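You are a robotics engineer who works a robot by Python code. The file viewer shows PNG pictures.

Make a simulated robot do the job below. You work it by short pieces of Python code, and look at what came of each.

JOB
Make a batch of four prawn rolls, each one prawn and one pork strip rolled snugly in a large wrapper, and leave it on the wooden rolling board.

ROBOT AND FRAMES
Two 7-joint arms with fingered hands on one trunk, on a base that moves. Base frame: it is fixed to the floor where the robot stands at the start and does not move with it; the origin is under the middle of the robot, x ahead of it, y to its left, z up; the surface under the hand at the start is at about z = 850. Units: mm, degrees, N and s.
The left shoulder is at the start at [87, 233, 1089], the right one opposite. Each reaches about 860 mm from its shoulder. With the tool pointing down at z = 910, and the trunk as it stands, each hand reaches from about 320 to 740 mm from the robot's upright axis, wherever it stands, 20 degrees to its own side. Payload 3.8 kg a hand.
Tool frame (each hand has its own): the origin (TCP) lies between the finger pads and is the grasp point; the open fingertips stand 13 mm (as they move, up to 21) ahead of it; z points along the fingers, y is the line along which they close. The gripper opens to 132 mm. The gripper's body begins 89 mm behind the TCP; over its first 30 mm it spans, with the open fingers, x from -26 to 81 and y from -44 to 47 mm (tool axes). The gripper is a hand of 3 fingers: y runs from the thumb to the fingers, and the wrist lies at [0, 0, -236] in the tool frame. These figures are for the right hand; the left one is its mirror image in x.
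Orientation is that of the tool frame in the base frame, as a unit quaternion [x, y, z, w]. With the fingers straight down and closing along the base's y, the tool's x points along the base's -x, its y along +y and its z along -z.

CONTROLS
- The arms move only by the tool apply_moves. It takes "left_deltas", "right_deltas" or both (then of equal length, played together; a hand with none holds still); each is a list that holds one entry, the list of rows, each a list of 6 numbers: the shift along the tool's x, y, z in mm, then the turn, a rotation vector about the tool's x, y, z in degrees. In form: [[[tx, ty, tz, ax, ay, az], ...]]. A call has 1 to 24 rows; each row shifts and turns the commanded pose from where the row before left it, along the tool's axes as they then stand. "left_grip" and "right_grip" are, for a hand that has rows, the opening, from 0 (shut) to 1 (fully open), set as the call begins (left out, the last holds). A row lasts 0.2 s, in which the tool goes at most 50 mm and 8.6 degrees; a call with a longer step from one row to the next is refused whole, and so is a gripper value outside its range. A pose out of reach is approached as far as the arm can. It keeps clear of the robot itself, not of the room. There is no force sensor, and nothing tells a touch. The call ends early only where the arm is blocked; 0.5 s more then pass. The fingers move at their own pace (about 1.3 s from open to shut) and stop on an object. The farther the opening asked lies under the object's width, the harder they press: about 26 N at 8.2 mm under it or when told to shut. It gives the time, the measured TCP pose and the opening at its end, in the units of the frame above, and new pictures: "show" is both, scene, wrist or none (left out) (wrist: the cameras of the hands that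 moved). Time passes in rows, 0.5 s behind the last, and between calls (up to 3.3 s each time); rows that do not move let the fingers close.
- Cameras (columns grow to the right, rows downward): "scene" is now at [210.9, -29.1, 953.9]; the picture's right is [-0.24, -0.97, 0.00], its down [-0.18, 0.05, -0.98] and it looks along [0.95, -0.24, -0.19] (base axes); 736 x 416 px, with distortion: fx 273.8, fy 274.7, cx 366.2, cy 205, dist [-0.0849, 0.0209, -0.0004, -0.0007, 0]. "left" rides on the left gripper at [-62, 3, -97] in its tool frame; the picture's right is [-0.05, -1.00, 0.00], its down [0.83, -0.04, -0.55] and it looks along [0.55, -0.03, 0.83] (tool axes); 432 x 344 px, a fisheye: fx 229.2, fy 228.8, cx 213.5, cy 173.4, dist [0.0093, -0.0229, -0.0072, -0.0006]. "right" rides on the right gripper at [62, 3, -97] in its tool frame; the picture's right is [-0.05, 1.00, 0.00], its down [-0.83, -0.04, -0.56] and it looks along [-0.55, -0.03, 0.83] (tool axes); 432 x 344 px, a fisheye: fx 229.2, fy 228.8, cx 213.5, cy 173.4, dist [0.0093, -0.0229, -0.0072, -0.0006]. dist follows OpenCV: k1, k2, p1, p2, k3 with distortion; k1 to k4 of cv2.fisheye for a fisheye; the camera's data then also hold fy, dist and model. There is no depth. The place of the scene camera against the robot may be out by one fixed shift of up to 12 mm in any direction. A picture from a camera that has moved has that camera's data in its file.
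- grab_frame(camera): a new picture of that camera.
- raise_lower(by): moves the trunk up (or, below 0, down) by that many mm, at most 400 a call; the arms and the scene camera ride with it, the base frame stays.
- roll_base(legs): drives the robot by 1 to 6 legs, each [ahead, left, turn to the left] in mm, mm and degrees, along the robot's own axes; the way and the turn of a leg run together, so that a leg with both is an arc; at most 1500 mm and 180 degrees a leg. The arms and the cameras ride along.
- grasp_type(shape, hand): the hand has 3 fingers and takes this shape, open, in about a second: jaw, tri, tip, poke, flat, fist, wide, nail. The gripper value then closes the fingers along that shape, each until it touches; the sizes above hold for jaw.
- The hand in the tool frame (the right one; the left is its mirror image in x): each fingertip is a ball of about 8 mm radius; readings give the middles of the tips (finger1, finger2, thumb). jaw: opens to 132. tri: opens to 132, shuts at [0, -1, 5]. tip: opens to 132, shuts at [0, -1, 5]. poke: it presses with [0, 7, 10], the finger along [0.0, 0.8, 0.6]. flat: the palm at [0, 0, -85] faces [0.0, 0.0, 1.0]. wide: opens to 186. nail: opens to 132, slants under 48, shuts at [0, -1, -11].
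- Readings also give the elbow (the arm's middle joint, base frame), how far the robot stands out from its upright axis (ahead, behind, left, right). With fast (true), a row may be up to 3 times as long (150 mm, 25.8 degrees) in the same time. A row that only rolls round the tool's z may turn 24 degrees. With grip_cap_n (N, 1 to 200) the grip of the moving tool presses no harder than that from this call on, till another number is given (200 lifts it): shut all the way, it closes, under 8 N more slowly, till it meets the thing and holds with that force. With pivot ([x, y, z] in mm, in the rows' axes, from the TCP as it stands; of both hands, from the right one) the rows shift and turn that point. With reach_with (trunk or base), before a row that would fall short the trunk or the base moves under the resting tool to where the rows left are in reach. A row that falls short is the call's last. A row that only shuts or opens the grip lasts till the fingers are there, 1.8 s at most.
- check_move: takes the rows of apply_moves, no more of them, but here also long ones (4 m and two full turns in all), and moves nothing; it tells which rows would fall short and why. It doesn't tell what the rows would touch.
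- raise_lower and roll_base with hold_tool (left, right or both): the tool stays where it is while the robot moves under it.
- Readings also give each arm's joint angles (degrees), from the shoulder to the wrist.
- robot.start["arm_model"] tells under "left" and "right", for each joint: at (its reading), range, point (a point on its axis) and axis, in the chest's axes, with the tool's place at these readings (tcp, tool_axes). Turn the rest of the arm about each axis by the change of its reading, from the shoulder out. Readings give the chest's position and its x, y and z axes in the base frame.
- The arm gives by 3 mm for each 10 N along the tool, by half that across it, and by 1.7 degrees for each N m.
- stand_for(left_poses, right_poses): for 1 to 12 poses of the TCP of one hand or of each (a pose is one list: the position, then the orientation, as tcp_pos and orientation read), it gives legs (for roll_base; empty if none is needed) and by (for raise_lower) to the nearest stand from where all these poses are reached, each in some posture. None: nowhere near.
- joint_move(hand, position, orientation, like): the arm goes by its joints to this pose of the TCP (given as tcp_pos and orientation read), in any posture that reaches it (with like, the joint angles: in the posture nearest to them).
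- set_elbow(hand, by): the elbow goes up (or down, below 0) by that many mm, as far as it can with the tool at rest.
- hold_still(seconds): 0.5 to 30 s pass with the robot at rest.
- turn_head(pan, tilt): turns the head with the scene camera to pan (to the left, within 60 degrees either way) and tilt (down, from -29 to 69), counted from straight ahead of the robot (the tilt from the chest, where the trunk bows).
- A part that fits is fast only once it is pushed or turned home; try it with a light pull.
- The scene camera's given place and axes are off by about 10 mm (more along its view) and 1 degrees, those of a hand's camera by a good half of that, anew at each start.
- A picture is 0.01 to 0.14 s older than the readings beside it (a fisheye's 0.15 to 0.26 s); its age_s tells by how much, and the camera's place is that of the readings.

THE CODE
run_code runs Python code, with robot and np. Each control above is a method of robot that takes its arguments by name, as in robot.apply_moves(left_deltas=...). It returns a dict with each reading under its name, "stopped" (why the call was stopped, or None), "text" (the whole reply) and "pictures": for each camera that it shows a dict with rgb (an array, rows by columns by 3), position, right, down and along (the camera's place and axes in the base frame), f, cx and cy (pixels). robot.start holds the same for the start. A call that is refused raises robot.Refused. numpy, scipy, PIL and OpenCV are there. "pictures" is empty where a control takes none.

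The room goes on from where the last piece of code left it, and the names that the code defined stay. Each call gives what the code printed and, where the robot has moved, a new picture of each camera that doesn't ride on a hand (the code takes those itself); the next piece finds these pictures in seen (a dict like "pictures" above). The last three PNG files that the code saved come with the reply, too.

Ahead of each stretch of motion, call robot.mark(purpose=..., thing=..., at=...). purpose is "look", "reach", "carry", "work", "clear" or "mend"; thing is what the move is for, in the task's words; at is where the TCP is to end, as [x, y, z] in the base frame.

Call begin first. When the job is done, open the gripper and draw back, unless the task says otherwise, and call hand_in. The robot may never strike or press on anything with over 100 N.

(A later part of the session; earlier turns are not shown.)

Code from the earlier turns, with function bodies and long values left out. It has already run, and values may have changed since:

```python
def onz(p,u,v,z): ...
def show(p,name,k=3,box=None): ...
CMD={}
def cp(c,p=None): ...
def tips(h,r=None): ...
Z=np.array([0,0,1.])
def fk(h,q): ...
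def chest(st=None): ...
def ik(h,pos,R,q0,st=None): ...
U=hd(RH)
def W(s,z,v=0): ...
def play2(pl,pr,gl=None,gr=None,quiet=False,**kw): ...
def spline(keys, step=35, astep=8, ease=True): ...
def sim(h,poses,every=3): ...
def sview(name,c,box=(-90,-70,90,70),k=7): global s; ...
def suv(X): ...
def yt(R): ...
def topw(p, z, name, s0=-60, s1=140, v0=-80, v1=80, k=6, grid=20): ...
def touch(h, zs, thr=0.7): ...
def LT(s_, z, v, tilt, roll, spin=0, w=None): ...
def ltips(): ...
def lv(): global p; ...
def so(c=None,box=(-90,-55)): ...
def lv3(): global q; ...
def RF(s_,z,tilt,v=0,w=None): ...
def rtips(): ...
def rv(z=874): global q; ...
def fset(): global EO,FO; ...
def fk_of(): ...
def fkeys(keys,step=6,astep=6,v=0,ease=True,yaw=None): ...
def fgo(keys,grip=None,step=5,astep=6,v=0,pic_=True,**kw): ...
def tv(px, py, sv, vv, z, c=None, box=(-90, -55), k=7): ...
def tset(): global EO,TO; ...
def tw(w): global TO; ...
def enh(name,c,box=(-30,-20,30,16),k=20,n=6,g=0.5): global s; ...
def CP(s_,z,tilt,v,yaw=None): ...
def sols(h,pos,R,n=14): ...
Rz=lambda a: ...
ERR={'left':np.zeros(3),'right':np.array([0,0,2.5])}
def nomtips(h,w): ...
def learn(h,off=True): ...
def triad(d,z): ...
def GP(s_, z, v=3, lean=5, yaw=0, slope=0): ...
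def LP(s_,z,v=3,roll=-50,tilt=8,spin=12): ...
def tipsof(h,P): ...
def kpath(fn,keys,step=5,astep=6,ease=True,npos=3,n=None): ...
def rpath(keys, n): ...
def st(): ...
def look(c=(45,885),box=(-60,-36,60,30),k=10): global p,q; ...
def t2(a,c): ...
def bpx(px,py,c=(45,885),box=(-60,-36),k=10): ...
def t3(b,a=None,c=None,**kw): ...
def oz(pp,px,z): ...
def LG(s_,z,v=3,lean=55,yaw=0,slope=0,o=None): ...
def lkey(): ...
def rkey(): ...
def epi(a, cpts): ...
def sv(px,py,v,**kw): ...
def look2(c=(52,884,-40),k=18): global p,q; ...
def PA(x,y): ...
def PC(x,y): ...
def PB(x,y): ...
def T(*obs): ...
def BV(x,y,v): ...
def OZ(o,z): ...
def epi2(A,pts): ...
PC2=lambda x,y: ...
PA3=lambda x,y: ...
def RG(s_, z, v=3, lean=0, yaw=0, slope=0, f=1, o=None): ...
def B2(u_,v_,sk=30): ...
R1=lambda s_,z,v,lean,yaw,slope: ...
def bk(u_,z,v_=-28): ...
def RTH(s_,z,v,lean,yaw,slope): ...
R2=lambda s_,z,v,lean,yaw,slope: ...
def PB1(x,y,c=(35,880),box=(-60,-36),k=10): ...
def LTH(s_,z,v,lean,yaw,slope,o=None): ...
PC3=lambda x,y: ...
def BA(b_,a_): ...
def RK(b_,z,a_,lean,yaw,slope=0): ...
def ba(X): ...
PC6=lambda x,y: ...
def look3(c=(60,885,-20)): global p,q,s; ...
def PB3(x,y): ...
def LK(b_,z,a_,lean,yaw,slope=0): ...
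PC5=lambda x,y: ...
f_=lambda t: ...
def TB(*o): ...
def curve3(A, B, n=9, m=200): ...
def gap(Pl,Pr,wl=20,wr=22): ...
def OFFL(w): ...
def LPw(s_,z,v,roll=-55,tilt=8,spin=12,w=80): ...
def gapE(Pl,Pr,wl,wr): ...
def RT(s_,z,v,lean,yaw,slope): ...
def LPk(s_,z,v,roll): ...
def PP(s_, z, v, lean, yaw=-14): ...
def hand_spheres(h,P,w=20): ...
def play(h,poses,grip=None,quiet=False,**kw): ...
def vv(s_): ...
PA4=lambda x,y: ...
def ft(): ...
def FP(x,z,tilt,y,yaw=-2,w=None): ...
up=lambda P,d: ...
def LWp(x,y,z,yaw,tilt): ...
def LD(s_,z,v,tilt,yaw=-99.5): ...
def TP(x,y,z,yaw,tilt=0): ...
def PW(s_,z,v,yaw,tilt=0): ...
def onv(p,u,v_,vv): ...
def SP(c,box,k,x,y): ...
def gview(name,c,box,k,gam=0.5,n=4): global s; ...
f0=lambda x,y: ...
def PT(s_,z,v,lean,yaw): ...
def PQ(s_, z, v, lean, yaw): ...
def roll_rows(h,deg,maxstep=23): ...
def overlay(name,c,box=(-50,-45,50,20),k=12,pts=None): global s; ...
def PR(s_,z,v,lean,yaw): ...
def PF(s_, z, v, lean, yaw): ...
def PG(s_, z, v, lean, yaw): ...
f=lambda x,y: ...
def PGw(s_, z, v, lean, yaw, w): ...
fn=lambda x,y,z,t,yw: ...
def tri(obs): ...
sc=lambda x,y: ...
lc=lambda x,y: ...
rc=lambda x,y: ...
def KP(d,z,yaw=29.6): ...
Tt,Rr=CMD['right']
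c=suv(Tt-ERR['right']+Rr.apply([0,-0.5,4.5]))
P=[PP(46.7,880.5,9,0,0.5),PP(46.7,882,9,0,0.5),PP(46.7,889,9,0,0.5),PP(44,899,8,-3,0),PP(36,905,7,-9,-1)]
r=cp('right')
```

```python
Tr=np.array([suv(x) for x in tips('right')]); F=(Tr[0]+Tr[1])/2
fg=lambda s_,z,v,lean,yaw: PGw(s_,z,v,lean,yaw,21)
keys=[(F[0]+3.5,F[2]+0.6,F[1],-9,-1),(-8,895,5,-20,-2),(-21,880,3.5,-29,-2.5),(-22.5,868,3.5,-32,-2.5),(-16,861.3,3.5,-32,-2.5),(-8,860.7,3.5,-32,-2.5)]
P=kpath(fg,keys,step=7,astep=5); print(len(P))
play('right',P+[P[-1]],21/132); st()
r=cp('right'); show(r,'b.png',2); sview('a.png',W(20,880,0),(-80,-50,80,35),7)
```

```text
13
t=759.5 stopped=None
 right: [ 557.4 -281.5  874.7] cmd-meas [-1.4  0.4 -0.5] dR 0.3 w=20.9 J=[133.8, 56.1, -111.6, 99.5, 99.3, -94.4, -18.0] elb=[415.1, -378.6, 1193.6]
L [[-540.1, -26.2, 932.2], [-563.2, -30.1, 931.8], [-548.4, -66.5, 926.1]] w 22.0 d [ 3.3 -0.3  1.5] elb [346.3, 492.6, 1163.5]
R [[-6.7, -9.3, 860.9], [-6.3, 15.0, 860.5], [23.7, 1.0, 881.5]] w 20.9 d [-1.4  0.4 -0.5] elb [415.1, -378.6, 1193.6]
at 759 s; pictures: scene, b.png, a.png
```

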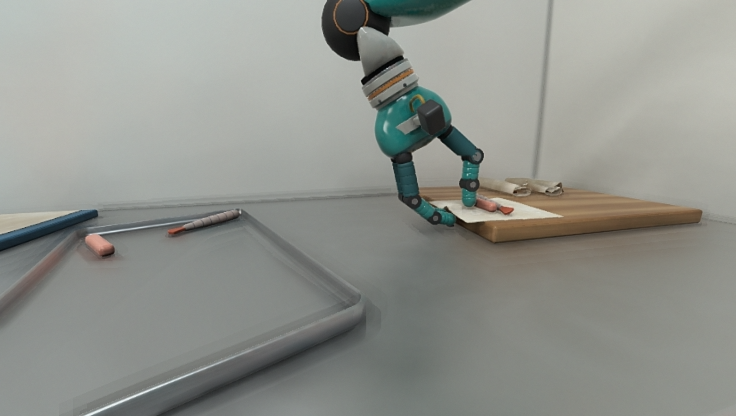

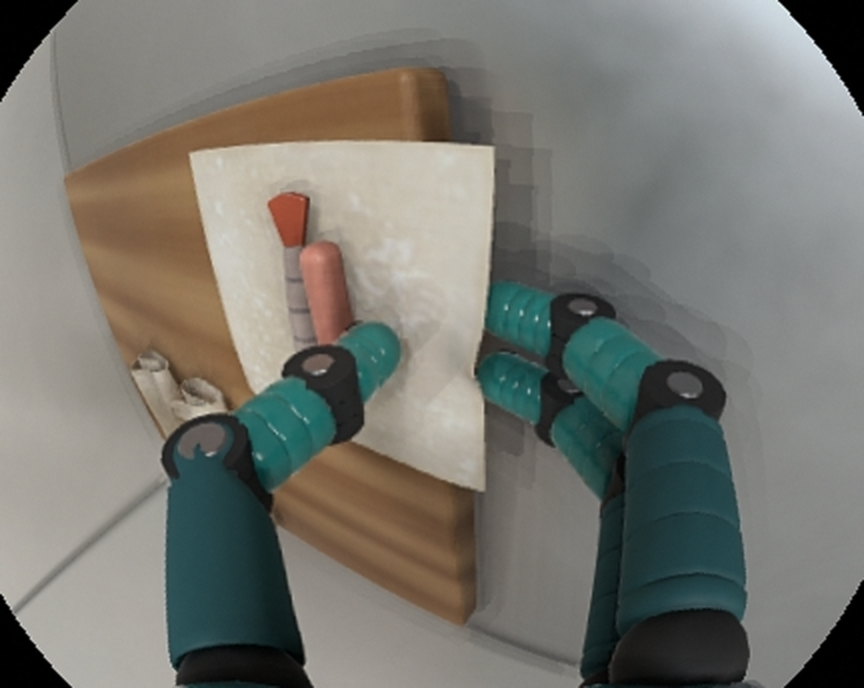

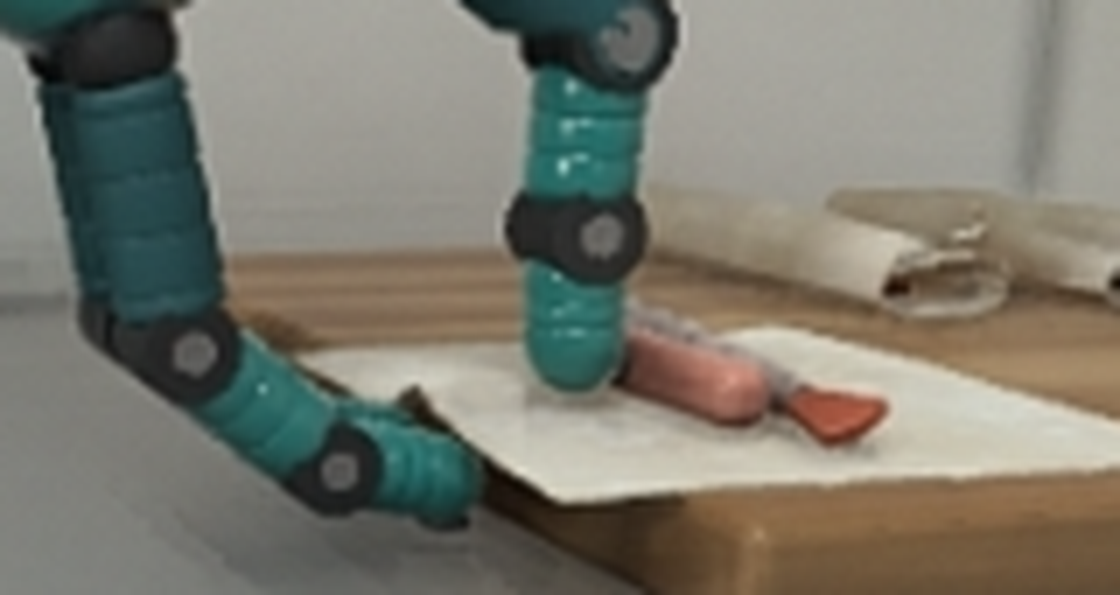

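```python
for u,v_ in [(494,146),(490,290),(483,340),(477,372),(484,420),(484,490),(190,153)]:
    print([suv(onz(r,u/2-0.5,v_/2-0.5,z)).round(1).tolist() for z in (868,870)])
topw(r,869,'b.png',-40,60,-60,70,7,10)
```

```text
[[-9.0, -53.0, 868.0], [-9.9, -53.3, 870.0]]
[[-6.7, -17.5, 868.0], [-7.7, -18.5, 870.0]]
[[-4.4, -2.3, 868.0], [-5.4, -3.7, 870.0]]
[[-2.3, 8.7, 868.0], [-3.4, 7.1, 870.0]]
[[-4.3, 25.9, 868.0], [-5.3, 24.0, 870.0]]
[[-4.2, 58.9, 868.0], [-5.2, 56.2, 870.0]]
[[118.4, -58.2, 868.0], [114.8, -58.4, 870.0]]
at 759 s; pictures: b.png
```

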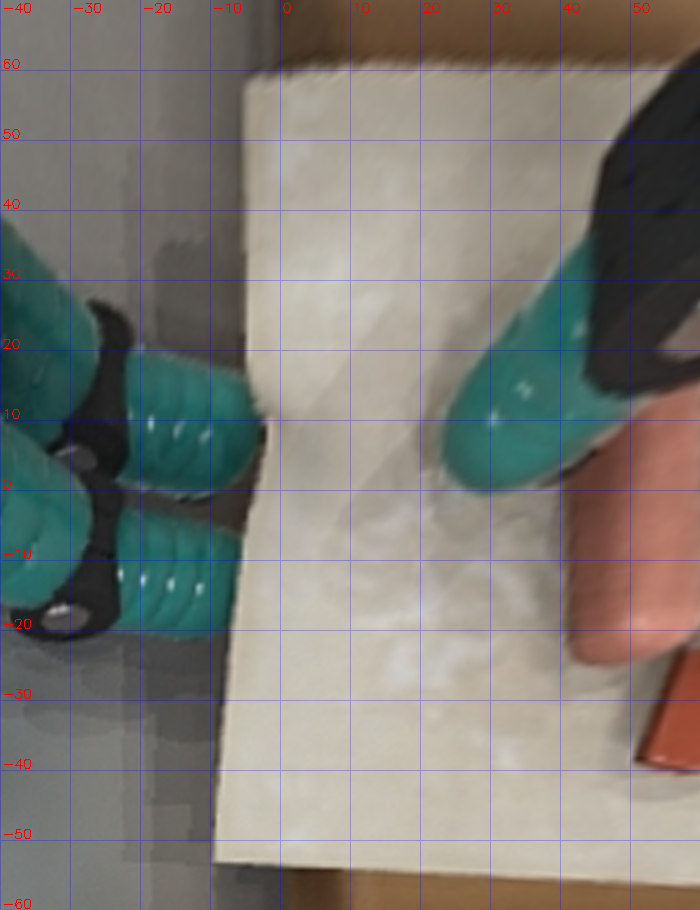

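```python
P=[fg(-6.2,861.3,3.5,-32,-2.5),fg(-5.5,863.5,3.5,-31.5,-2.5),fg(-6.3,866.3,3.5,-30.5,-2.5),fg(-7,868.3,3.5,-30,-2.5)]
play('right',P,quiet=True); st()
play('right',[P[-1]]*4,0,grip_cap_n=5); st()
r=cp('right'); show(r,'b.png',2); sview('a.png',W(20,880,0),(-80,-50,80,35),7)
```

```text
L [[-540.2, -26.2, 932.3], [-563.3, -30.1, 931.9], [-548.5, -66.5, 926.2]] w 22.0 d [ 3.3 -0.4  1.4] elb [346.3, 492.6, 1163.5]
R [[-6.3, -10.7, 869.3], [-6.0, 13.6, 868.7], [24.7, -0.2, 888.8]] w 20.9 d [-0.2 -0.5 -1.3] elb [408.0, -383.5, 1200.6]
t=762.2 stopped=None
 right: [ 558.  -281.3  883.7] cmd-meas [-2.2 -1.3 -2.4] dR 0.2 w=0.0 J=[134.5, 58.0, -110.6, 100.2, 100.0, -94.2, -19.0] elb=[408.0, -383.5, 1200.6]
L [[-541.8, -25.8, 932.2], [-564.9, -29.8, 931.8], [-550.1, -66.1, 926.1]] w 22.0 d [ 2.7 -1.9  1.5] elb [346.3, 492.6, 1163.5]
R [[2.5, -8.9, 873.9], [0.7, 14.1, 875.5], [11.6, 1.8, 882.9]] w 0.0 d [-2.2 -1.3 -2.4] elb [408.0, -383.5, 1200.6]
at 762 s; pictures: scene, b.png, a.png
```

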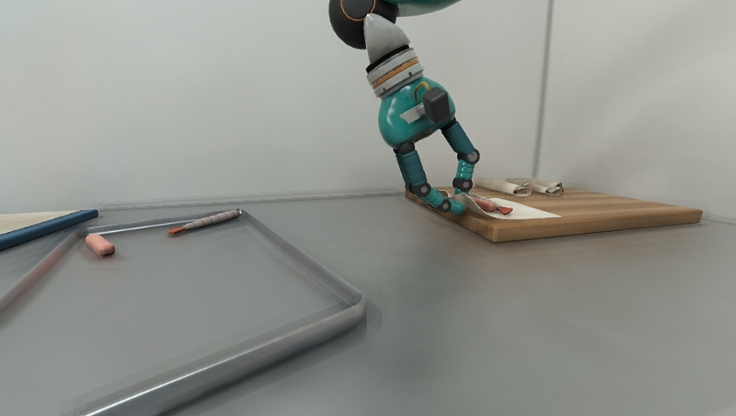

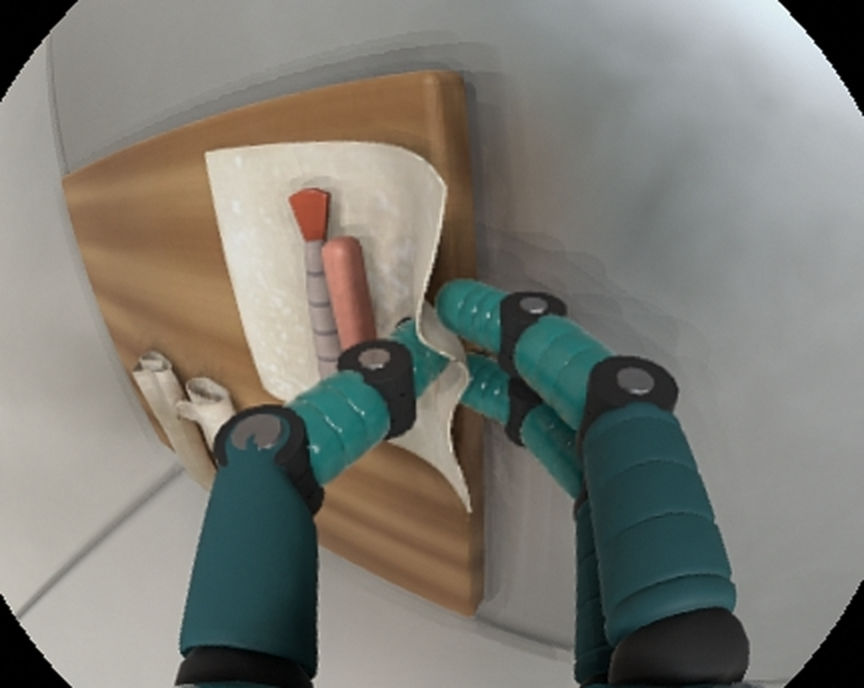

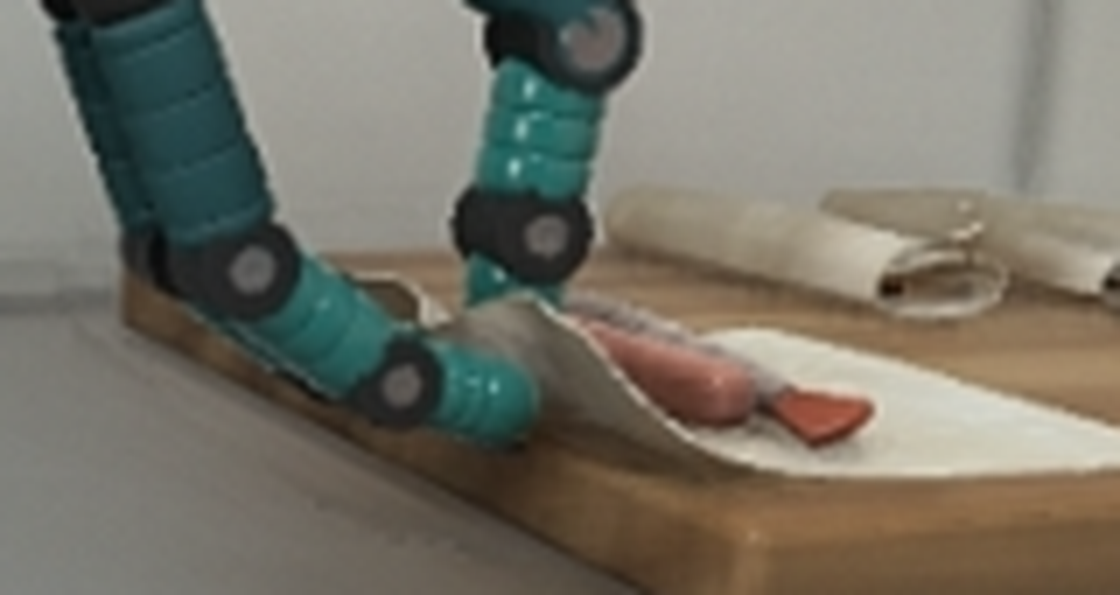

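```python
learn('right')
Tt,Rr=CMD['right']; c=suv(Tt-ERR['right']+Rr.apply([0,-0.5,4.5])); print(c)
vv=c[1]
keys=[(c[0],c[2],vv,-30,-2.5),(10,887.5,vv,-27,-2.5),(17,895,vv-0.3,-19,-2.5),(28,900.5,vv-0.7,-8,-2.5),(39,901.5,vv-1.2,3,-2.5),(48,899.8,vv-1.6,13,-2.5),(54,898.5,vv-1.8,20,-2.5)]
P=kpath(PP,keys,step=6,astep=5); print(len(P))
robot.mark(purpose='work',thing='flap of third wrapper',at=[float(x) for x in P[-1][0]])
play('right',P+[P[-1]]); st()
r=cp('right'); topw(r,880,'b.png',-20,140,-70,80,6,10); sview('a.png',W(55,880,0),(-60,-45,70,30),9)
```

```text
[  7.9   2.2 880.1]
12
t=765.1 stopped=None
 right: [ 546.7 -329.   901.8] cmd-meas [-1.1 -2.4 -1.3] dR 0.4 w=0.0 J=[123.8, 95.5, -99.6, 105.3, 120.6, -66.6, -53.8] elb=[257.7, -525.0, 1171.3]
L [[-541.4, -26.0, 932.5], [-564.6, -29.9, 932.1], [-549.8, -66.3, 926.4]] w 22.0 d [ 2.9 -1.6  1.2] elb [344.4, 491.4, 1164.6]
R [[44.6, -11.8, 897.3], [45.8, 12.3, 899.2], [57.6, -1.4, 896.5]] w 0.0 d [-1.1 -2.4 -1.3] elb [257.7, -525.0, 1171.3]
at 765 s; pictures: scene, b.png, a.png
```

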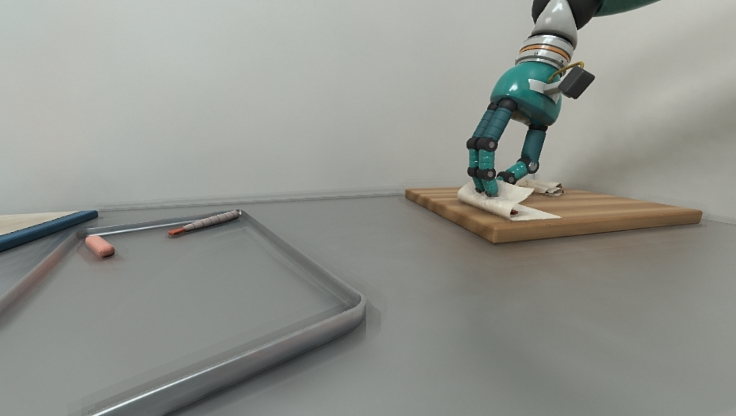

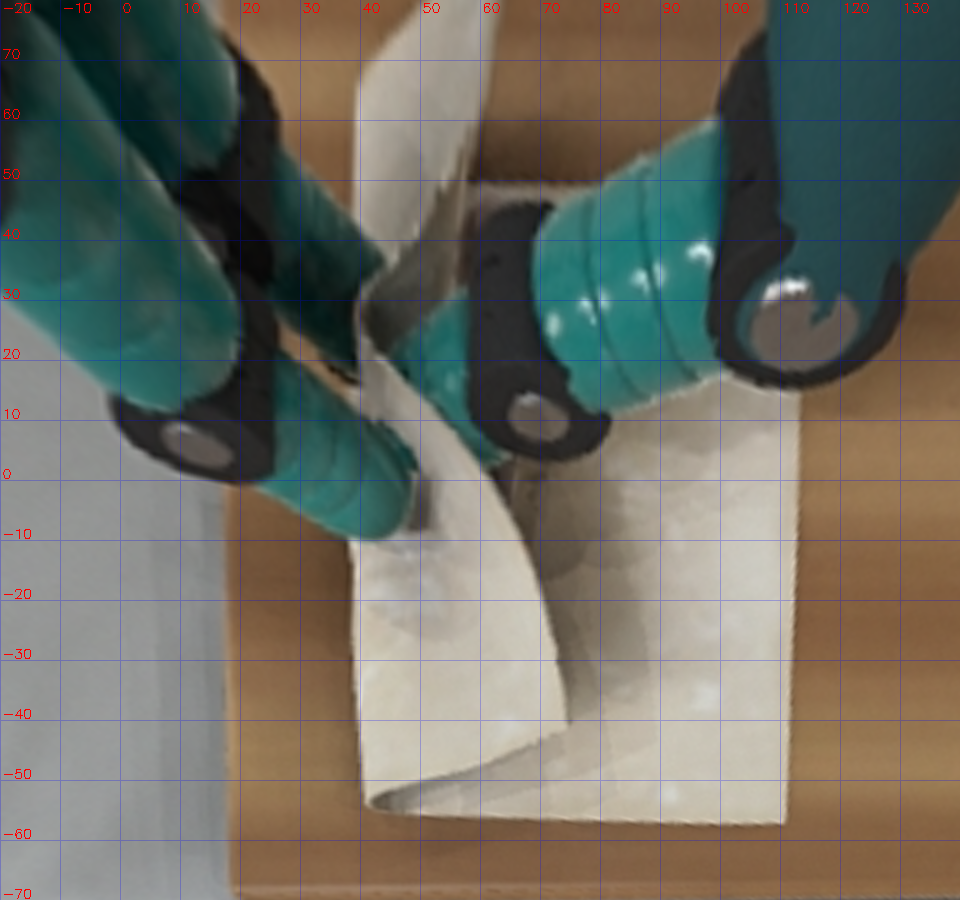

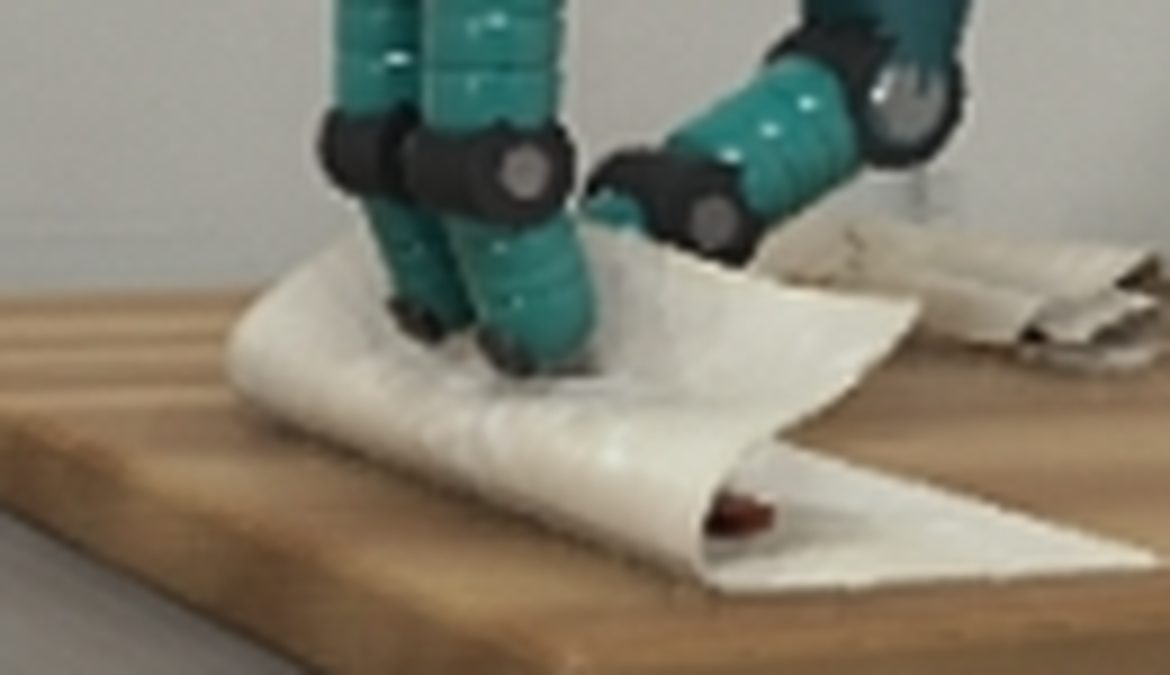

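```python
v0=vv-1.8
P=[PP(56.5,898.3,v0,20,-2.5),PP(61,897.3,v0,18,-2.5),PP(66,896.3,v0,15,-2.5),PP(70,895.5,v0,12,-2.5),PP(72,895.5,v0,11,-2.5)]
play('right',P+[P[-1]],5/132,grip_cap_n=200); st()
r=cp('right'); topw(r,882,'b.png',-20,140,-70,80,6,10); sview('a.png',W(55,880,0),(-60,-45,70,30),9)
```

```text
t=766.5 stopped=None
 right: [ 544.3 -347.5  900. ] cmd-meas [-1.5 -1.  -2.4] dR 0.3 w=5.6 J=[125.5, 93.8, -99.8, 105.8, 113.1, -72.2, -48.5] elb=[267.3, -524.2, 1174.9]
L [[-541.4, -25.9, 932.4], [-564.5, -29.8, 932.0], [-549.7, -66.2, 926.3]] w 22.0 d [ 2.8 -1.5  1.3] elb [344.0, 493.2, 1164.5]
R [[61.0, -12.1, 896.4], [62.1, 12.4, 897.0], [84.2, -0.8, 894.2]] w 5.6 d [-1.5 -1.  -2.4] elb [267.3, -524.2, 1174.9]
at 767 s; pictures: scene, b.png, a.png
```

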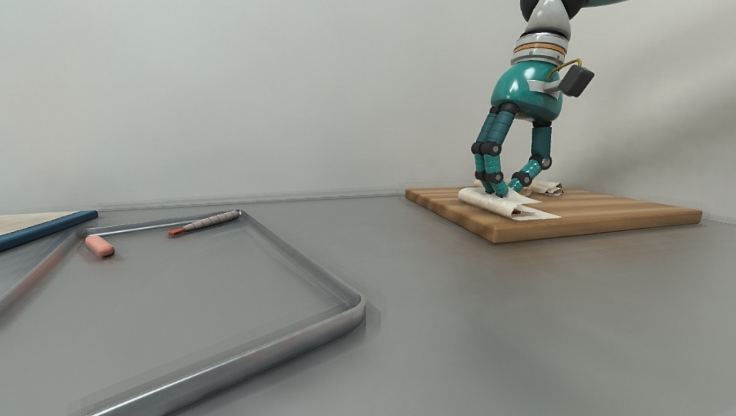

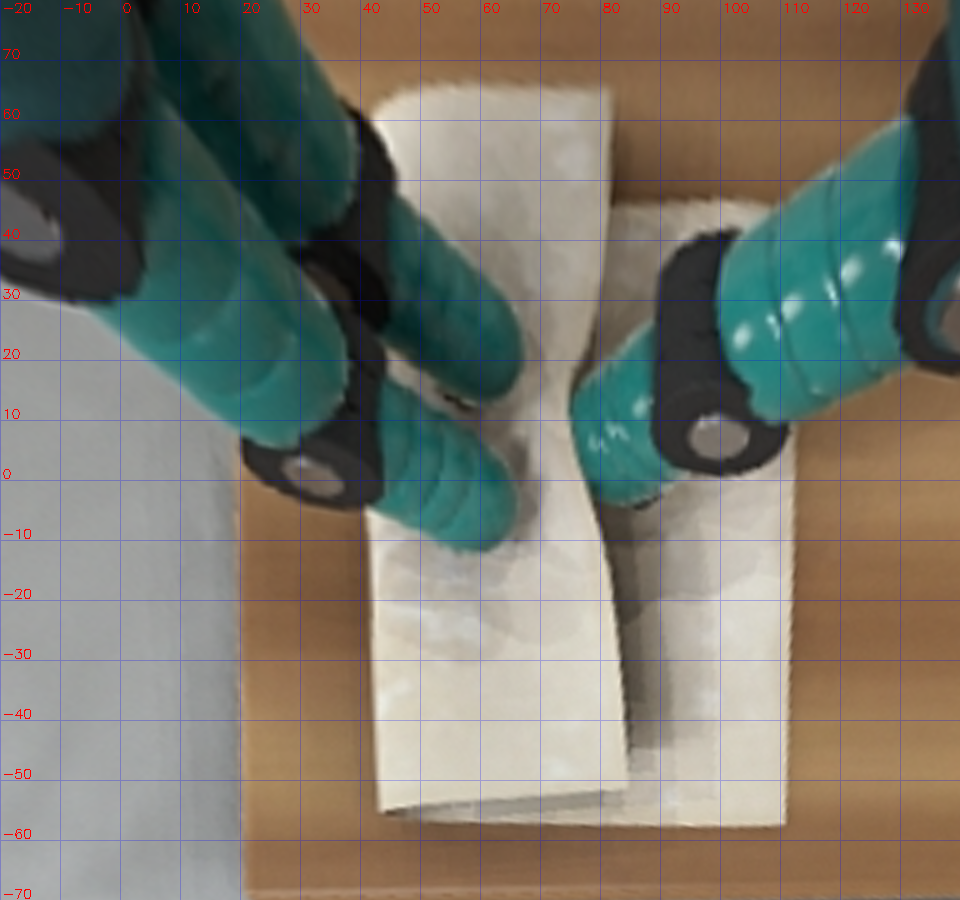

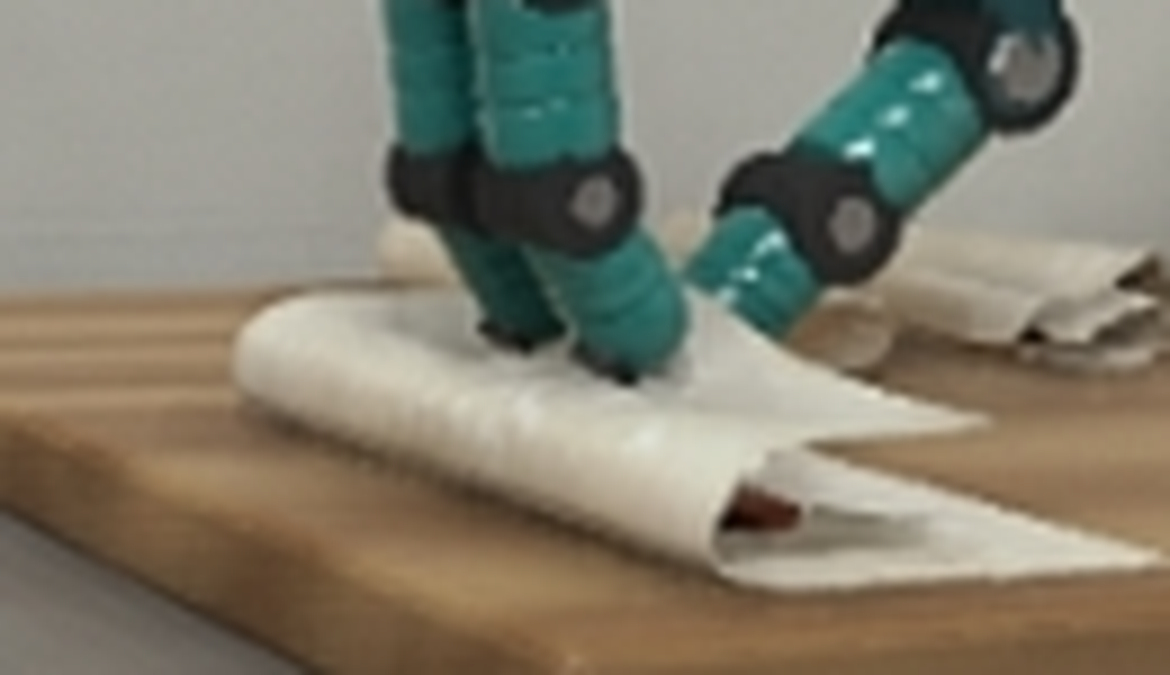

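```python
P=[PP(75,895.5,v0,10,-2.5),PP(78,895.5,v0,8,-2.5),PP(79,896,v0,6,-2.5),PP(79,901,v0,4,-2.5),PP(76,909,v0+1,2,-2.5)]
play('right',P+[P[-1]],19/132); learn('right'); st()
r=cp('right'); topw(r,882,'b.png',-20,140,-70,80,6,10); sview('a.png',W(55,880,0),(-60,-45,70,30),9)
```

```text
t=768.3 stopped=None
 right: [ 545.  -350.9  913.3] cmd-meas [-1.7 -1.  -2.2] dR 0.2 w=18.6 J=[131.7, 89.8, -102.9, 105.9, 108.4, -79.3, -42.5] elb=[287.6, -509.1, 1188.5]
L [[-541.5, -25.9, 932.4], [-564.6, -29.8, 932.0], [-549.8, -66.2, 926.3]] w 22.0 d [ 2.8 -1.6  1.3] elb [347.1, 493.5, 1162.9]
R [[57.3, -9.9, 908.5], [58.3, 13.8, 909.2], [94.2, -0.4, 908.9]] w 18.6 d [-1.7 -1.  -2.2] elb [287.6, -509.1, 1188.5]
at 768 s; pictures: scene, b.png, a.png
```

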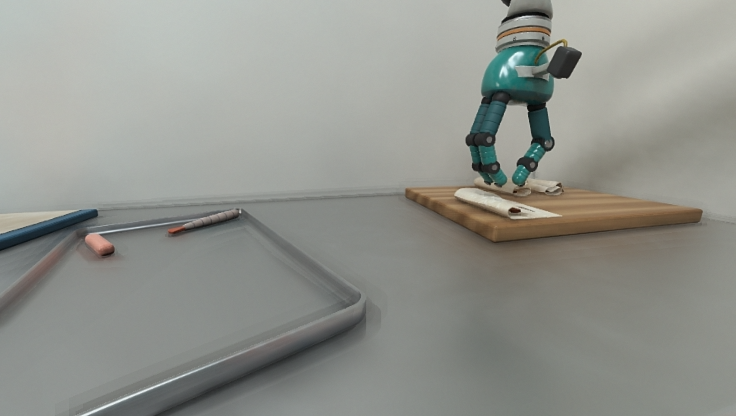

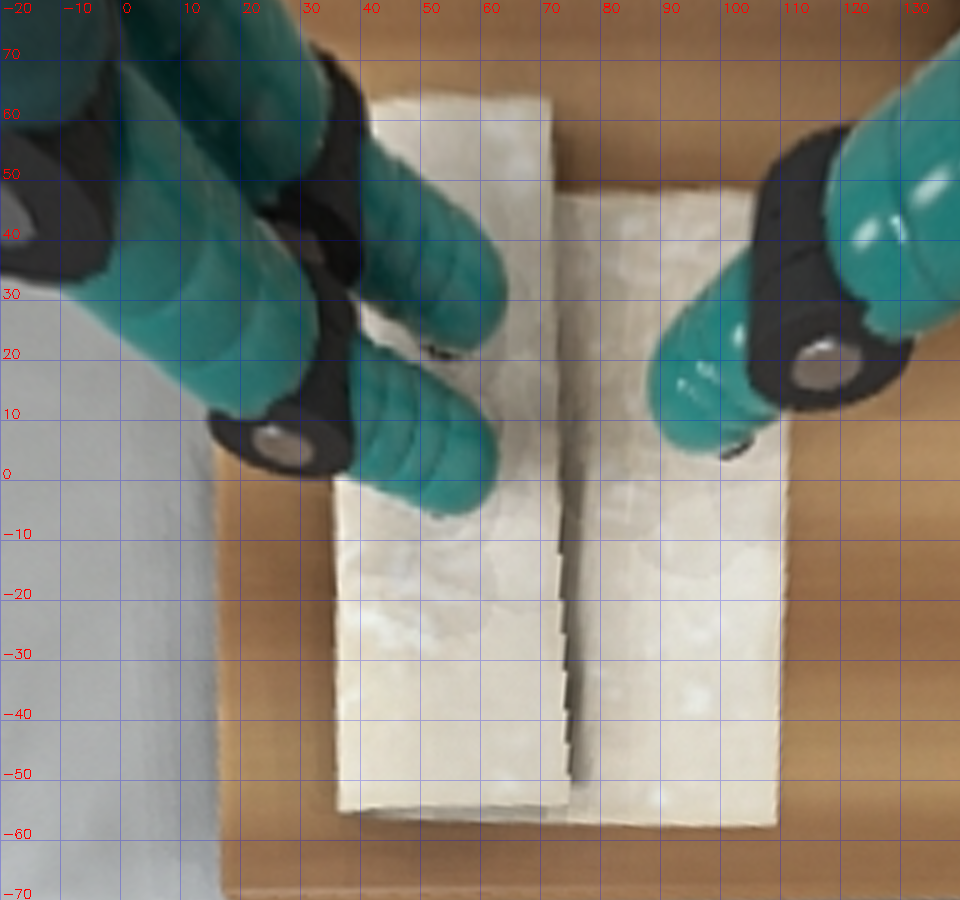

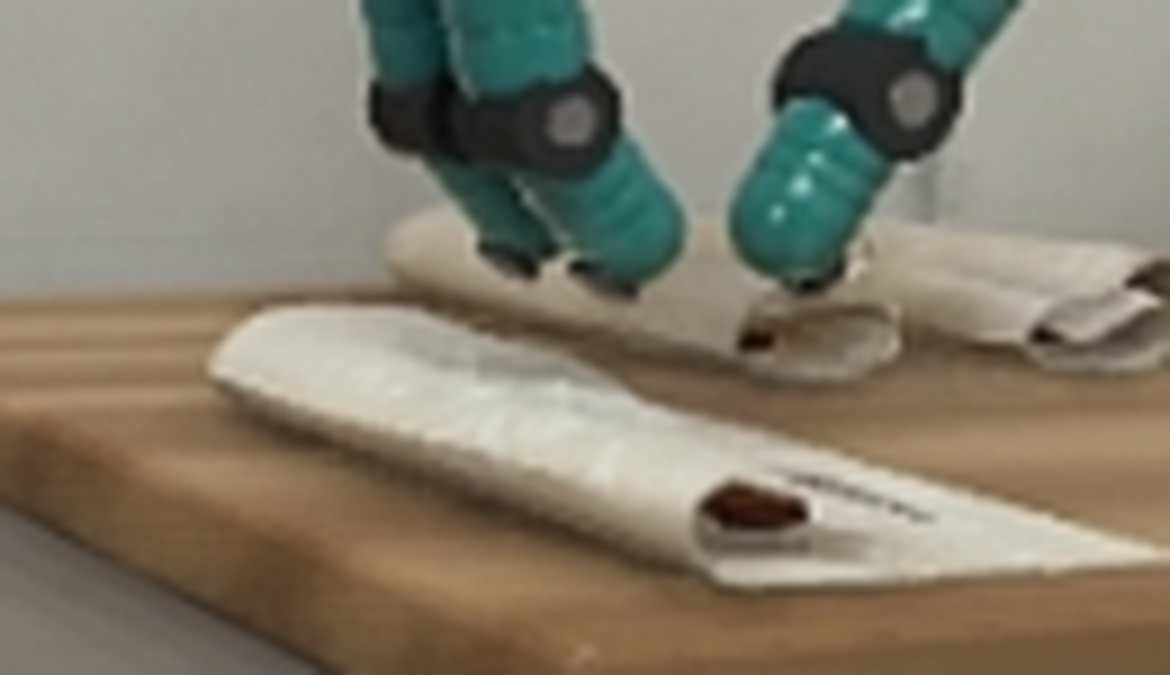

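```python
robot.mark(purpose='work',thing='flap of third wrapper',at=[float(x) for x in W(50,886,1)])
P=roll_rows('right',177.5)
play('right',P,36/132,quiet=True); learn('right'); st()
Tr=np.array([suv(x) for x in tips('right')]); F=(Tr[0]+Tr[1])/2; print(F)
P=kpath(PF,[(F[0],F[2],F[1],-2,0),(82,903,1,1,0),(76.5,895,1,2,0)],step=8)
play('right',P+[P[-1]]); learn('right'); st()
r=cp('right'); topw(r,882,'b.png',-20,140,-70,80,6,10); sview('a.png',W(55,880,0),(-60,-45,70,30),9)
```

```text
L [[-541.5, -25.8, 932.2], [-564.6, -29.7, 931.8], [-549.8, -66.1, 926.1]] w 22.0 d [ 2.7 -1.6  1.5] elb [347.9, 490.9, 1164.5]
R [[102.0, 12.8, 907.3], [101.3, -10.2, 906.3], [48.5, 1.2, 910.4]] w 35.6 d [-1.9 -1.1 -2.2] elb [284.6, -504.3, 1206.7]
[101.6   1.3 906.8]
t=771.9 stopped=None
 right: [ 548.  -325.6  899.7] cmd-meas [-1.  -1.  -2.4] dR 0.2 w=35.6 J=[139.0, 82.9, -114.0, 107.2, 107.8, -75.2, 140.8] elb=[312.3, -486.3, 1209.3]
L [[-541.4, -25.8, 932.3], [-564.5, -29.7, 931.9], [-549.7, -66.1, 926.2]] w 22.0 d [ 2.7 -1.5  1.4] elb [347.9, 490.9, 1164.5]
R [[77.0, 11.6, 895.7], [76.5, -11.4, 894.7], [23.5, -0.4, 894.7]] w 35.6 d [-1.  -1.  -2.4] elb [312.3, -486.3, 1209.3]
at 772 s; pictures: scene, b.png, a.png
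```

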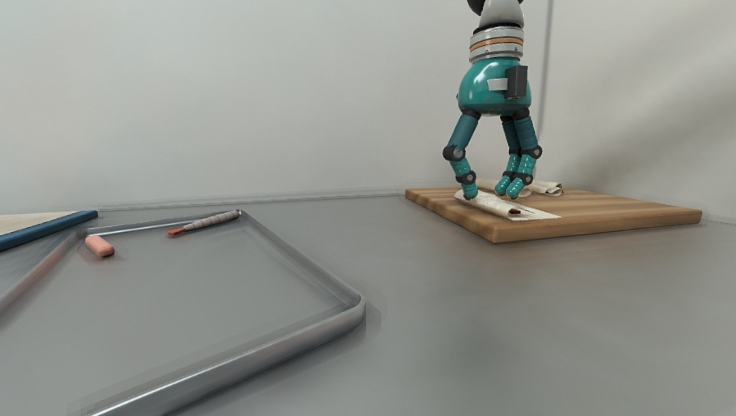

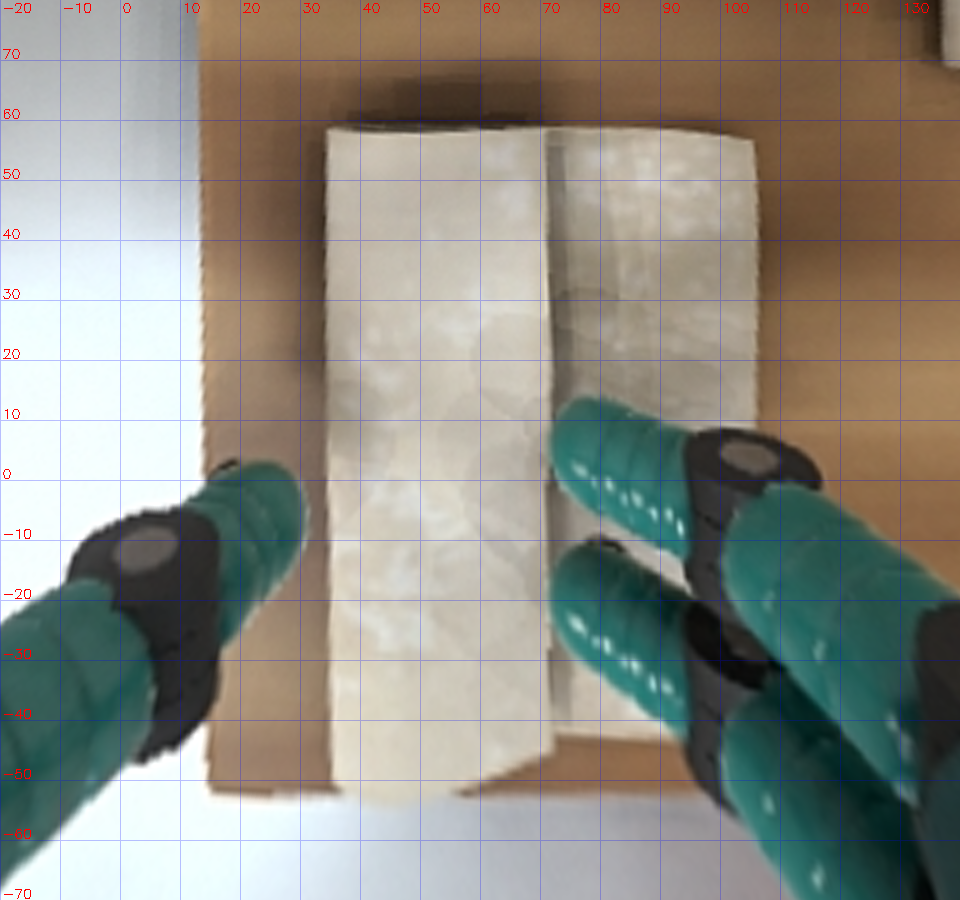

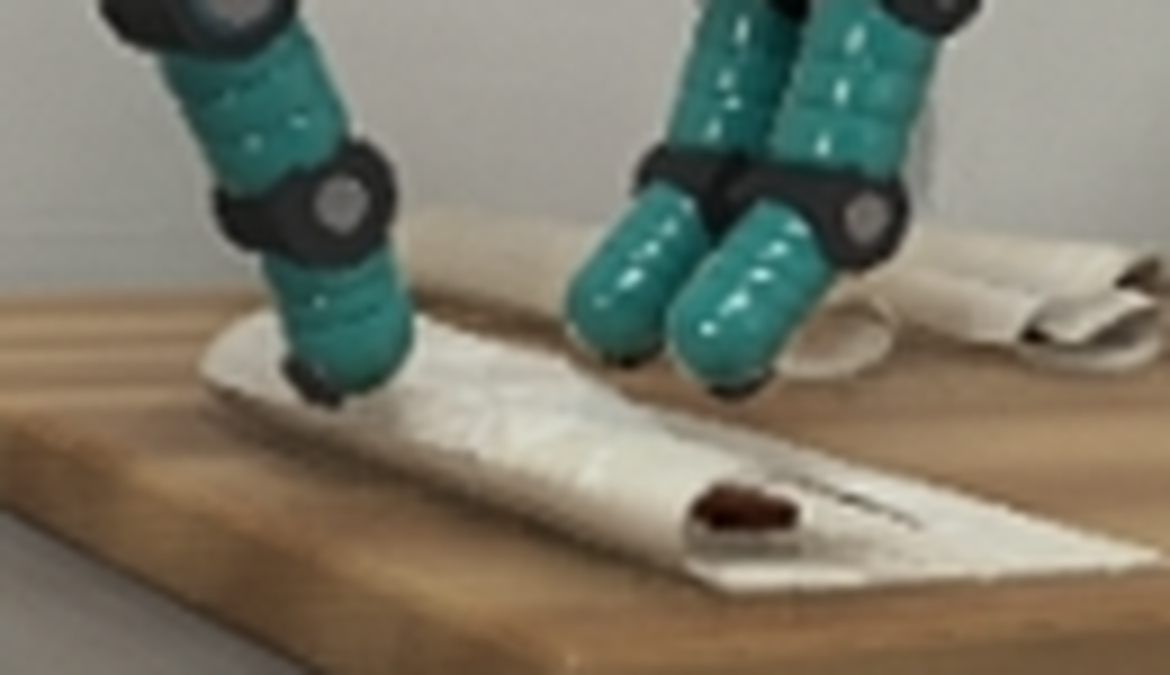

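```python
P=[PF(75,891,1.5,2,0),PF(74.3,886.5,1.5,2,0),PF(74.2,883,1.5,2,0),PF(74.2,881,1.5,2,0)]
play('right',P+[P[-1]]); st()
r=cp('right'); topw(r,878,'b.png',-20,140,-70,80,6,10); sview('a.png',W(55,880,0),(-60,-45,70,30),9)
```

```text
t=773.0 stopped=None
 right: [ 551.2 -325.1  886.4] cmd-meas [-2.4  0.8 -3.2] dR 0.2 w=35.9 J=[137.3, 82.0, -114.1, 107.2, 106.8, -73.3, 141.3] elb=[318.0, -481.7, 1205.4]
L [[-541.6, -25.9, 932.4], [-564.7, -29.8, 932.0], [-549.9, -66.2, 926.3]] w 22.0 d [ 2.8 -1.7  1.3] elb [347.9, 490.9, 1164.5]
R [[76.0, 14.6, 882.3], [75.4, -8.4, 881.3], [22.4, 2.7, 881.5]] w 35.9 d [-2.4  0.8 -3.2] elb [318.0, -481.7, 1205.4]
at 773 s; pictures: scene, b.png, a.png
```

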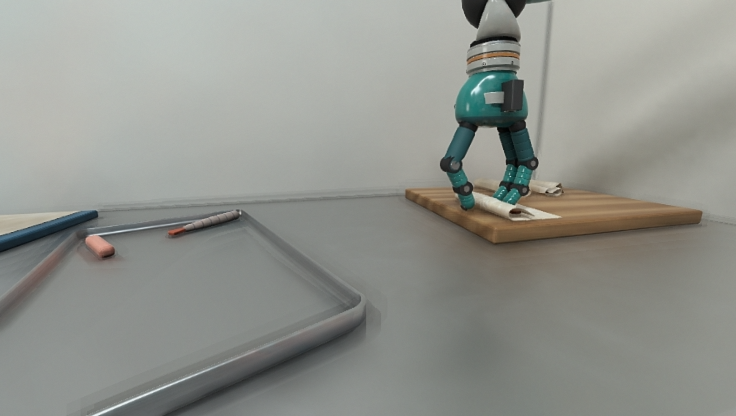

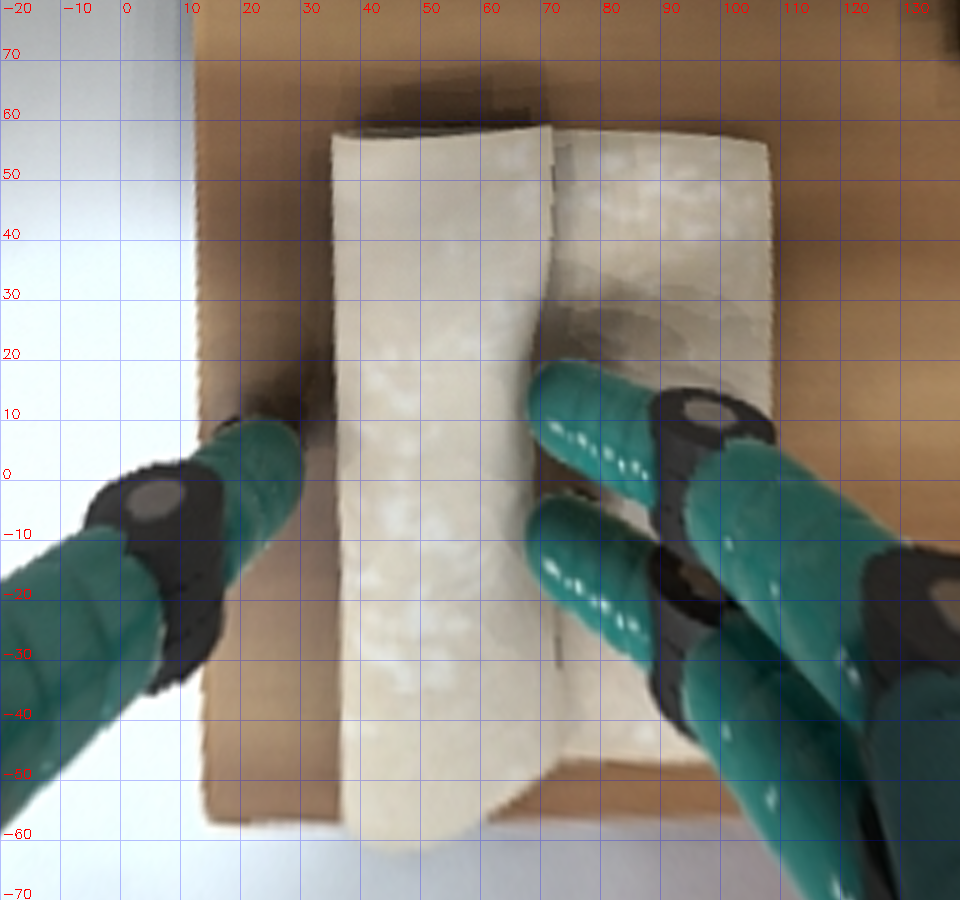

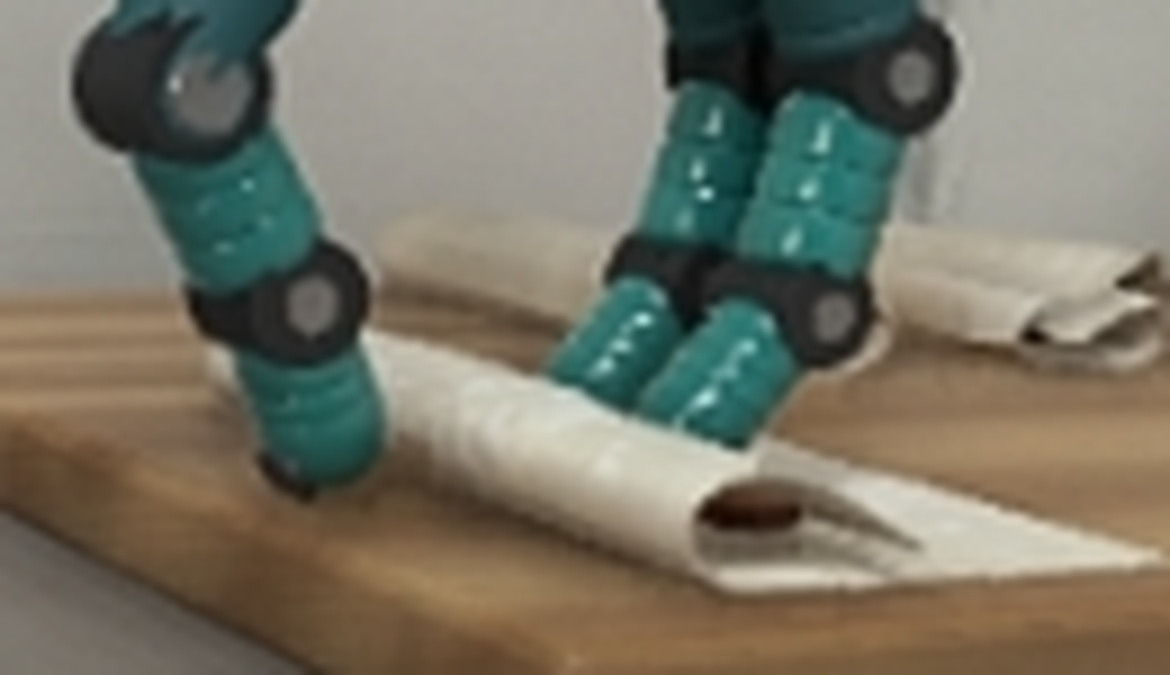

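```python
p0,R0=CMD['right']
P=[(p0+U*a+Z*b,R0) for a,b in ((0.3,-0.4),(0.8,-0.6),(1.2,-0.6),(1.2,-0.6))]
play('right',P,22/132,grip_cap_n=2.5); st()
r=cp('right'); topw(r,878,'b.png',-20,140,-70,80,6,10); sview('a.png',W(55,880,0),(-60,-45,70,30),9)
```

```text
t=774.4 stopped=None
 right: [ 549.8 -324.3  883.7] cmd-meas [-1.2 -1.2 -1.1] dR 0.3 w=26.4 J=[137.2, 82.1, -114.2, 107.3, 106.7, -73.3, 141.3] elb=[315.3, -484.0, 1204.9]
L [[-541.5, -25.9, 932.4], [-564.6, -29.8, 932.0], [-549.8, -66.2, 926.3]] w 22.0 d [ 2.8 -1.6  1.3] elb [347.9, 490.9, 1164.5]
R [[68.8, 13.7, 879.1], [68.2, -11.0, 879.3], [28.4, 1.5, 879.9]] w 26.4 d [-1.2 -1.2 -1.1] elb [315.3, -484.0, 1204.9]
at 774 s; pictures: scene, b.png, a.png
```

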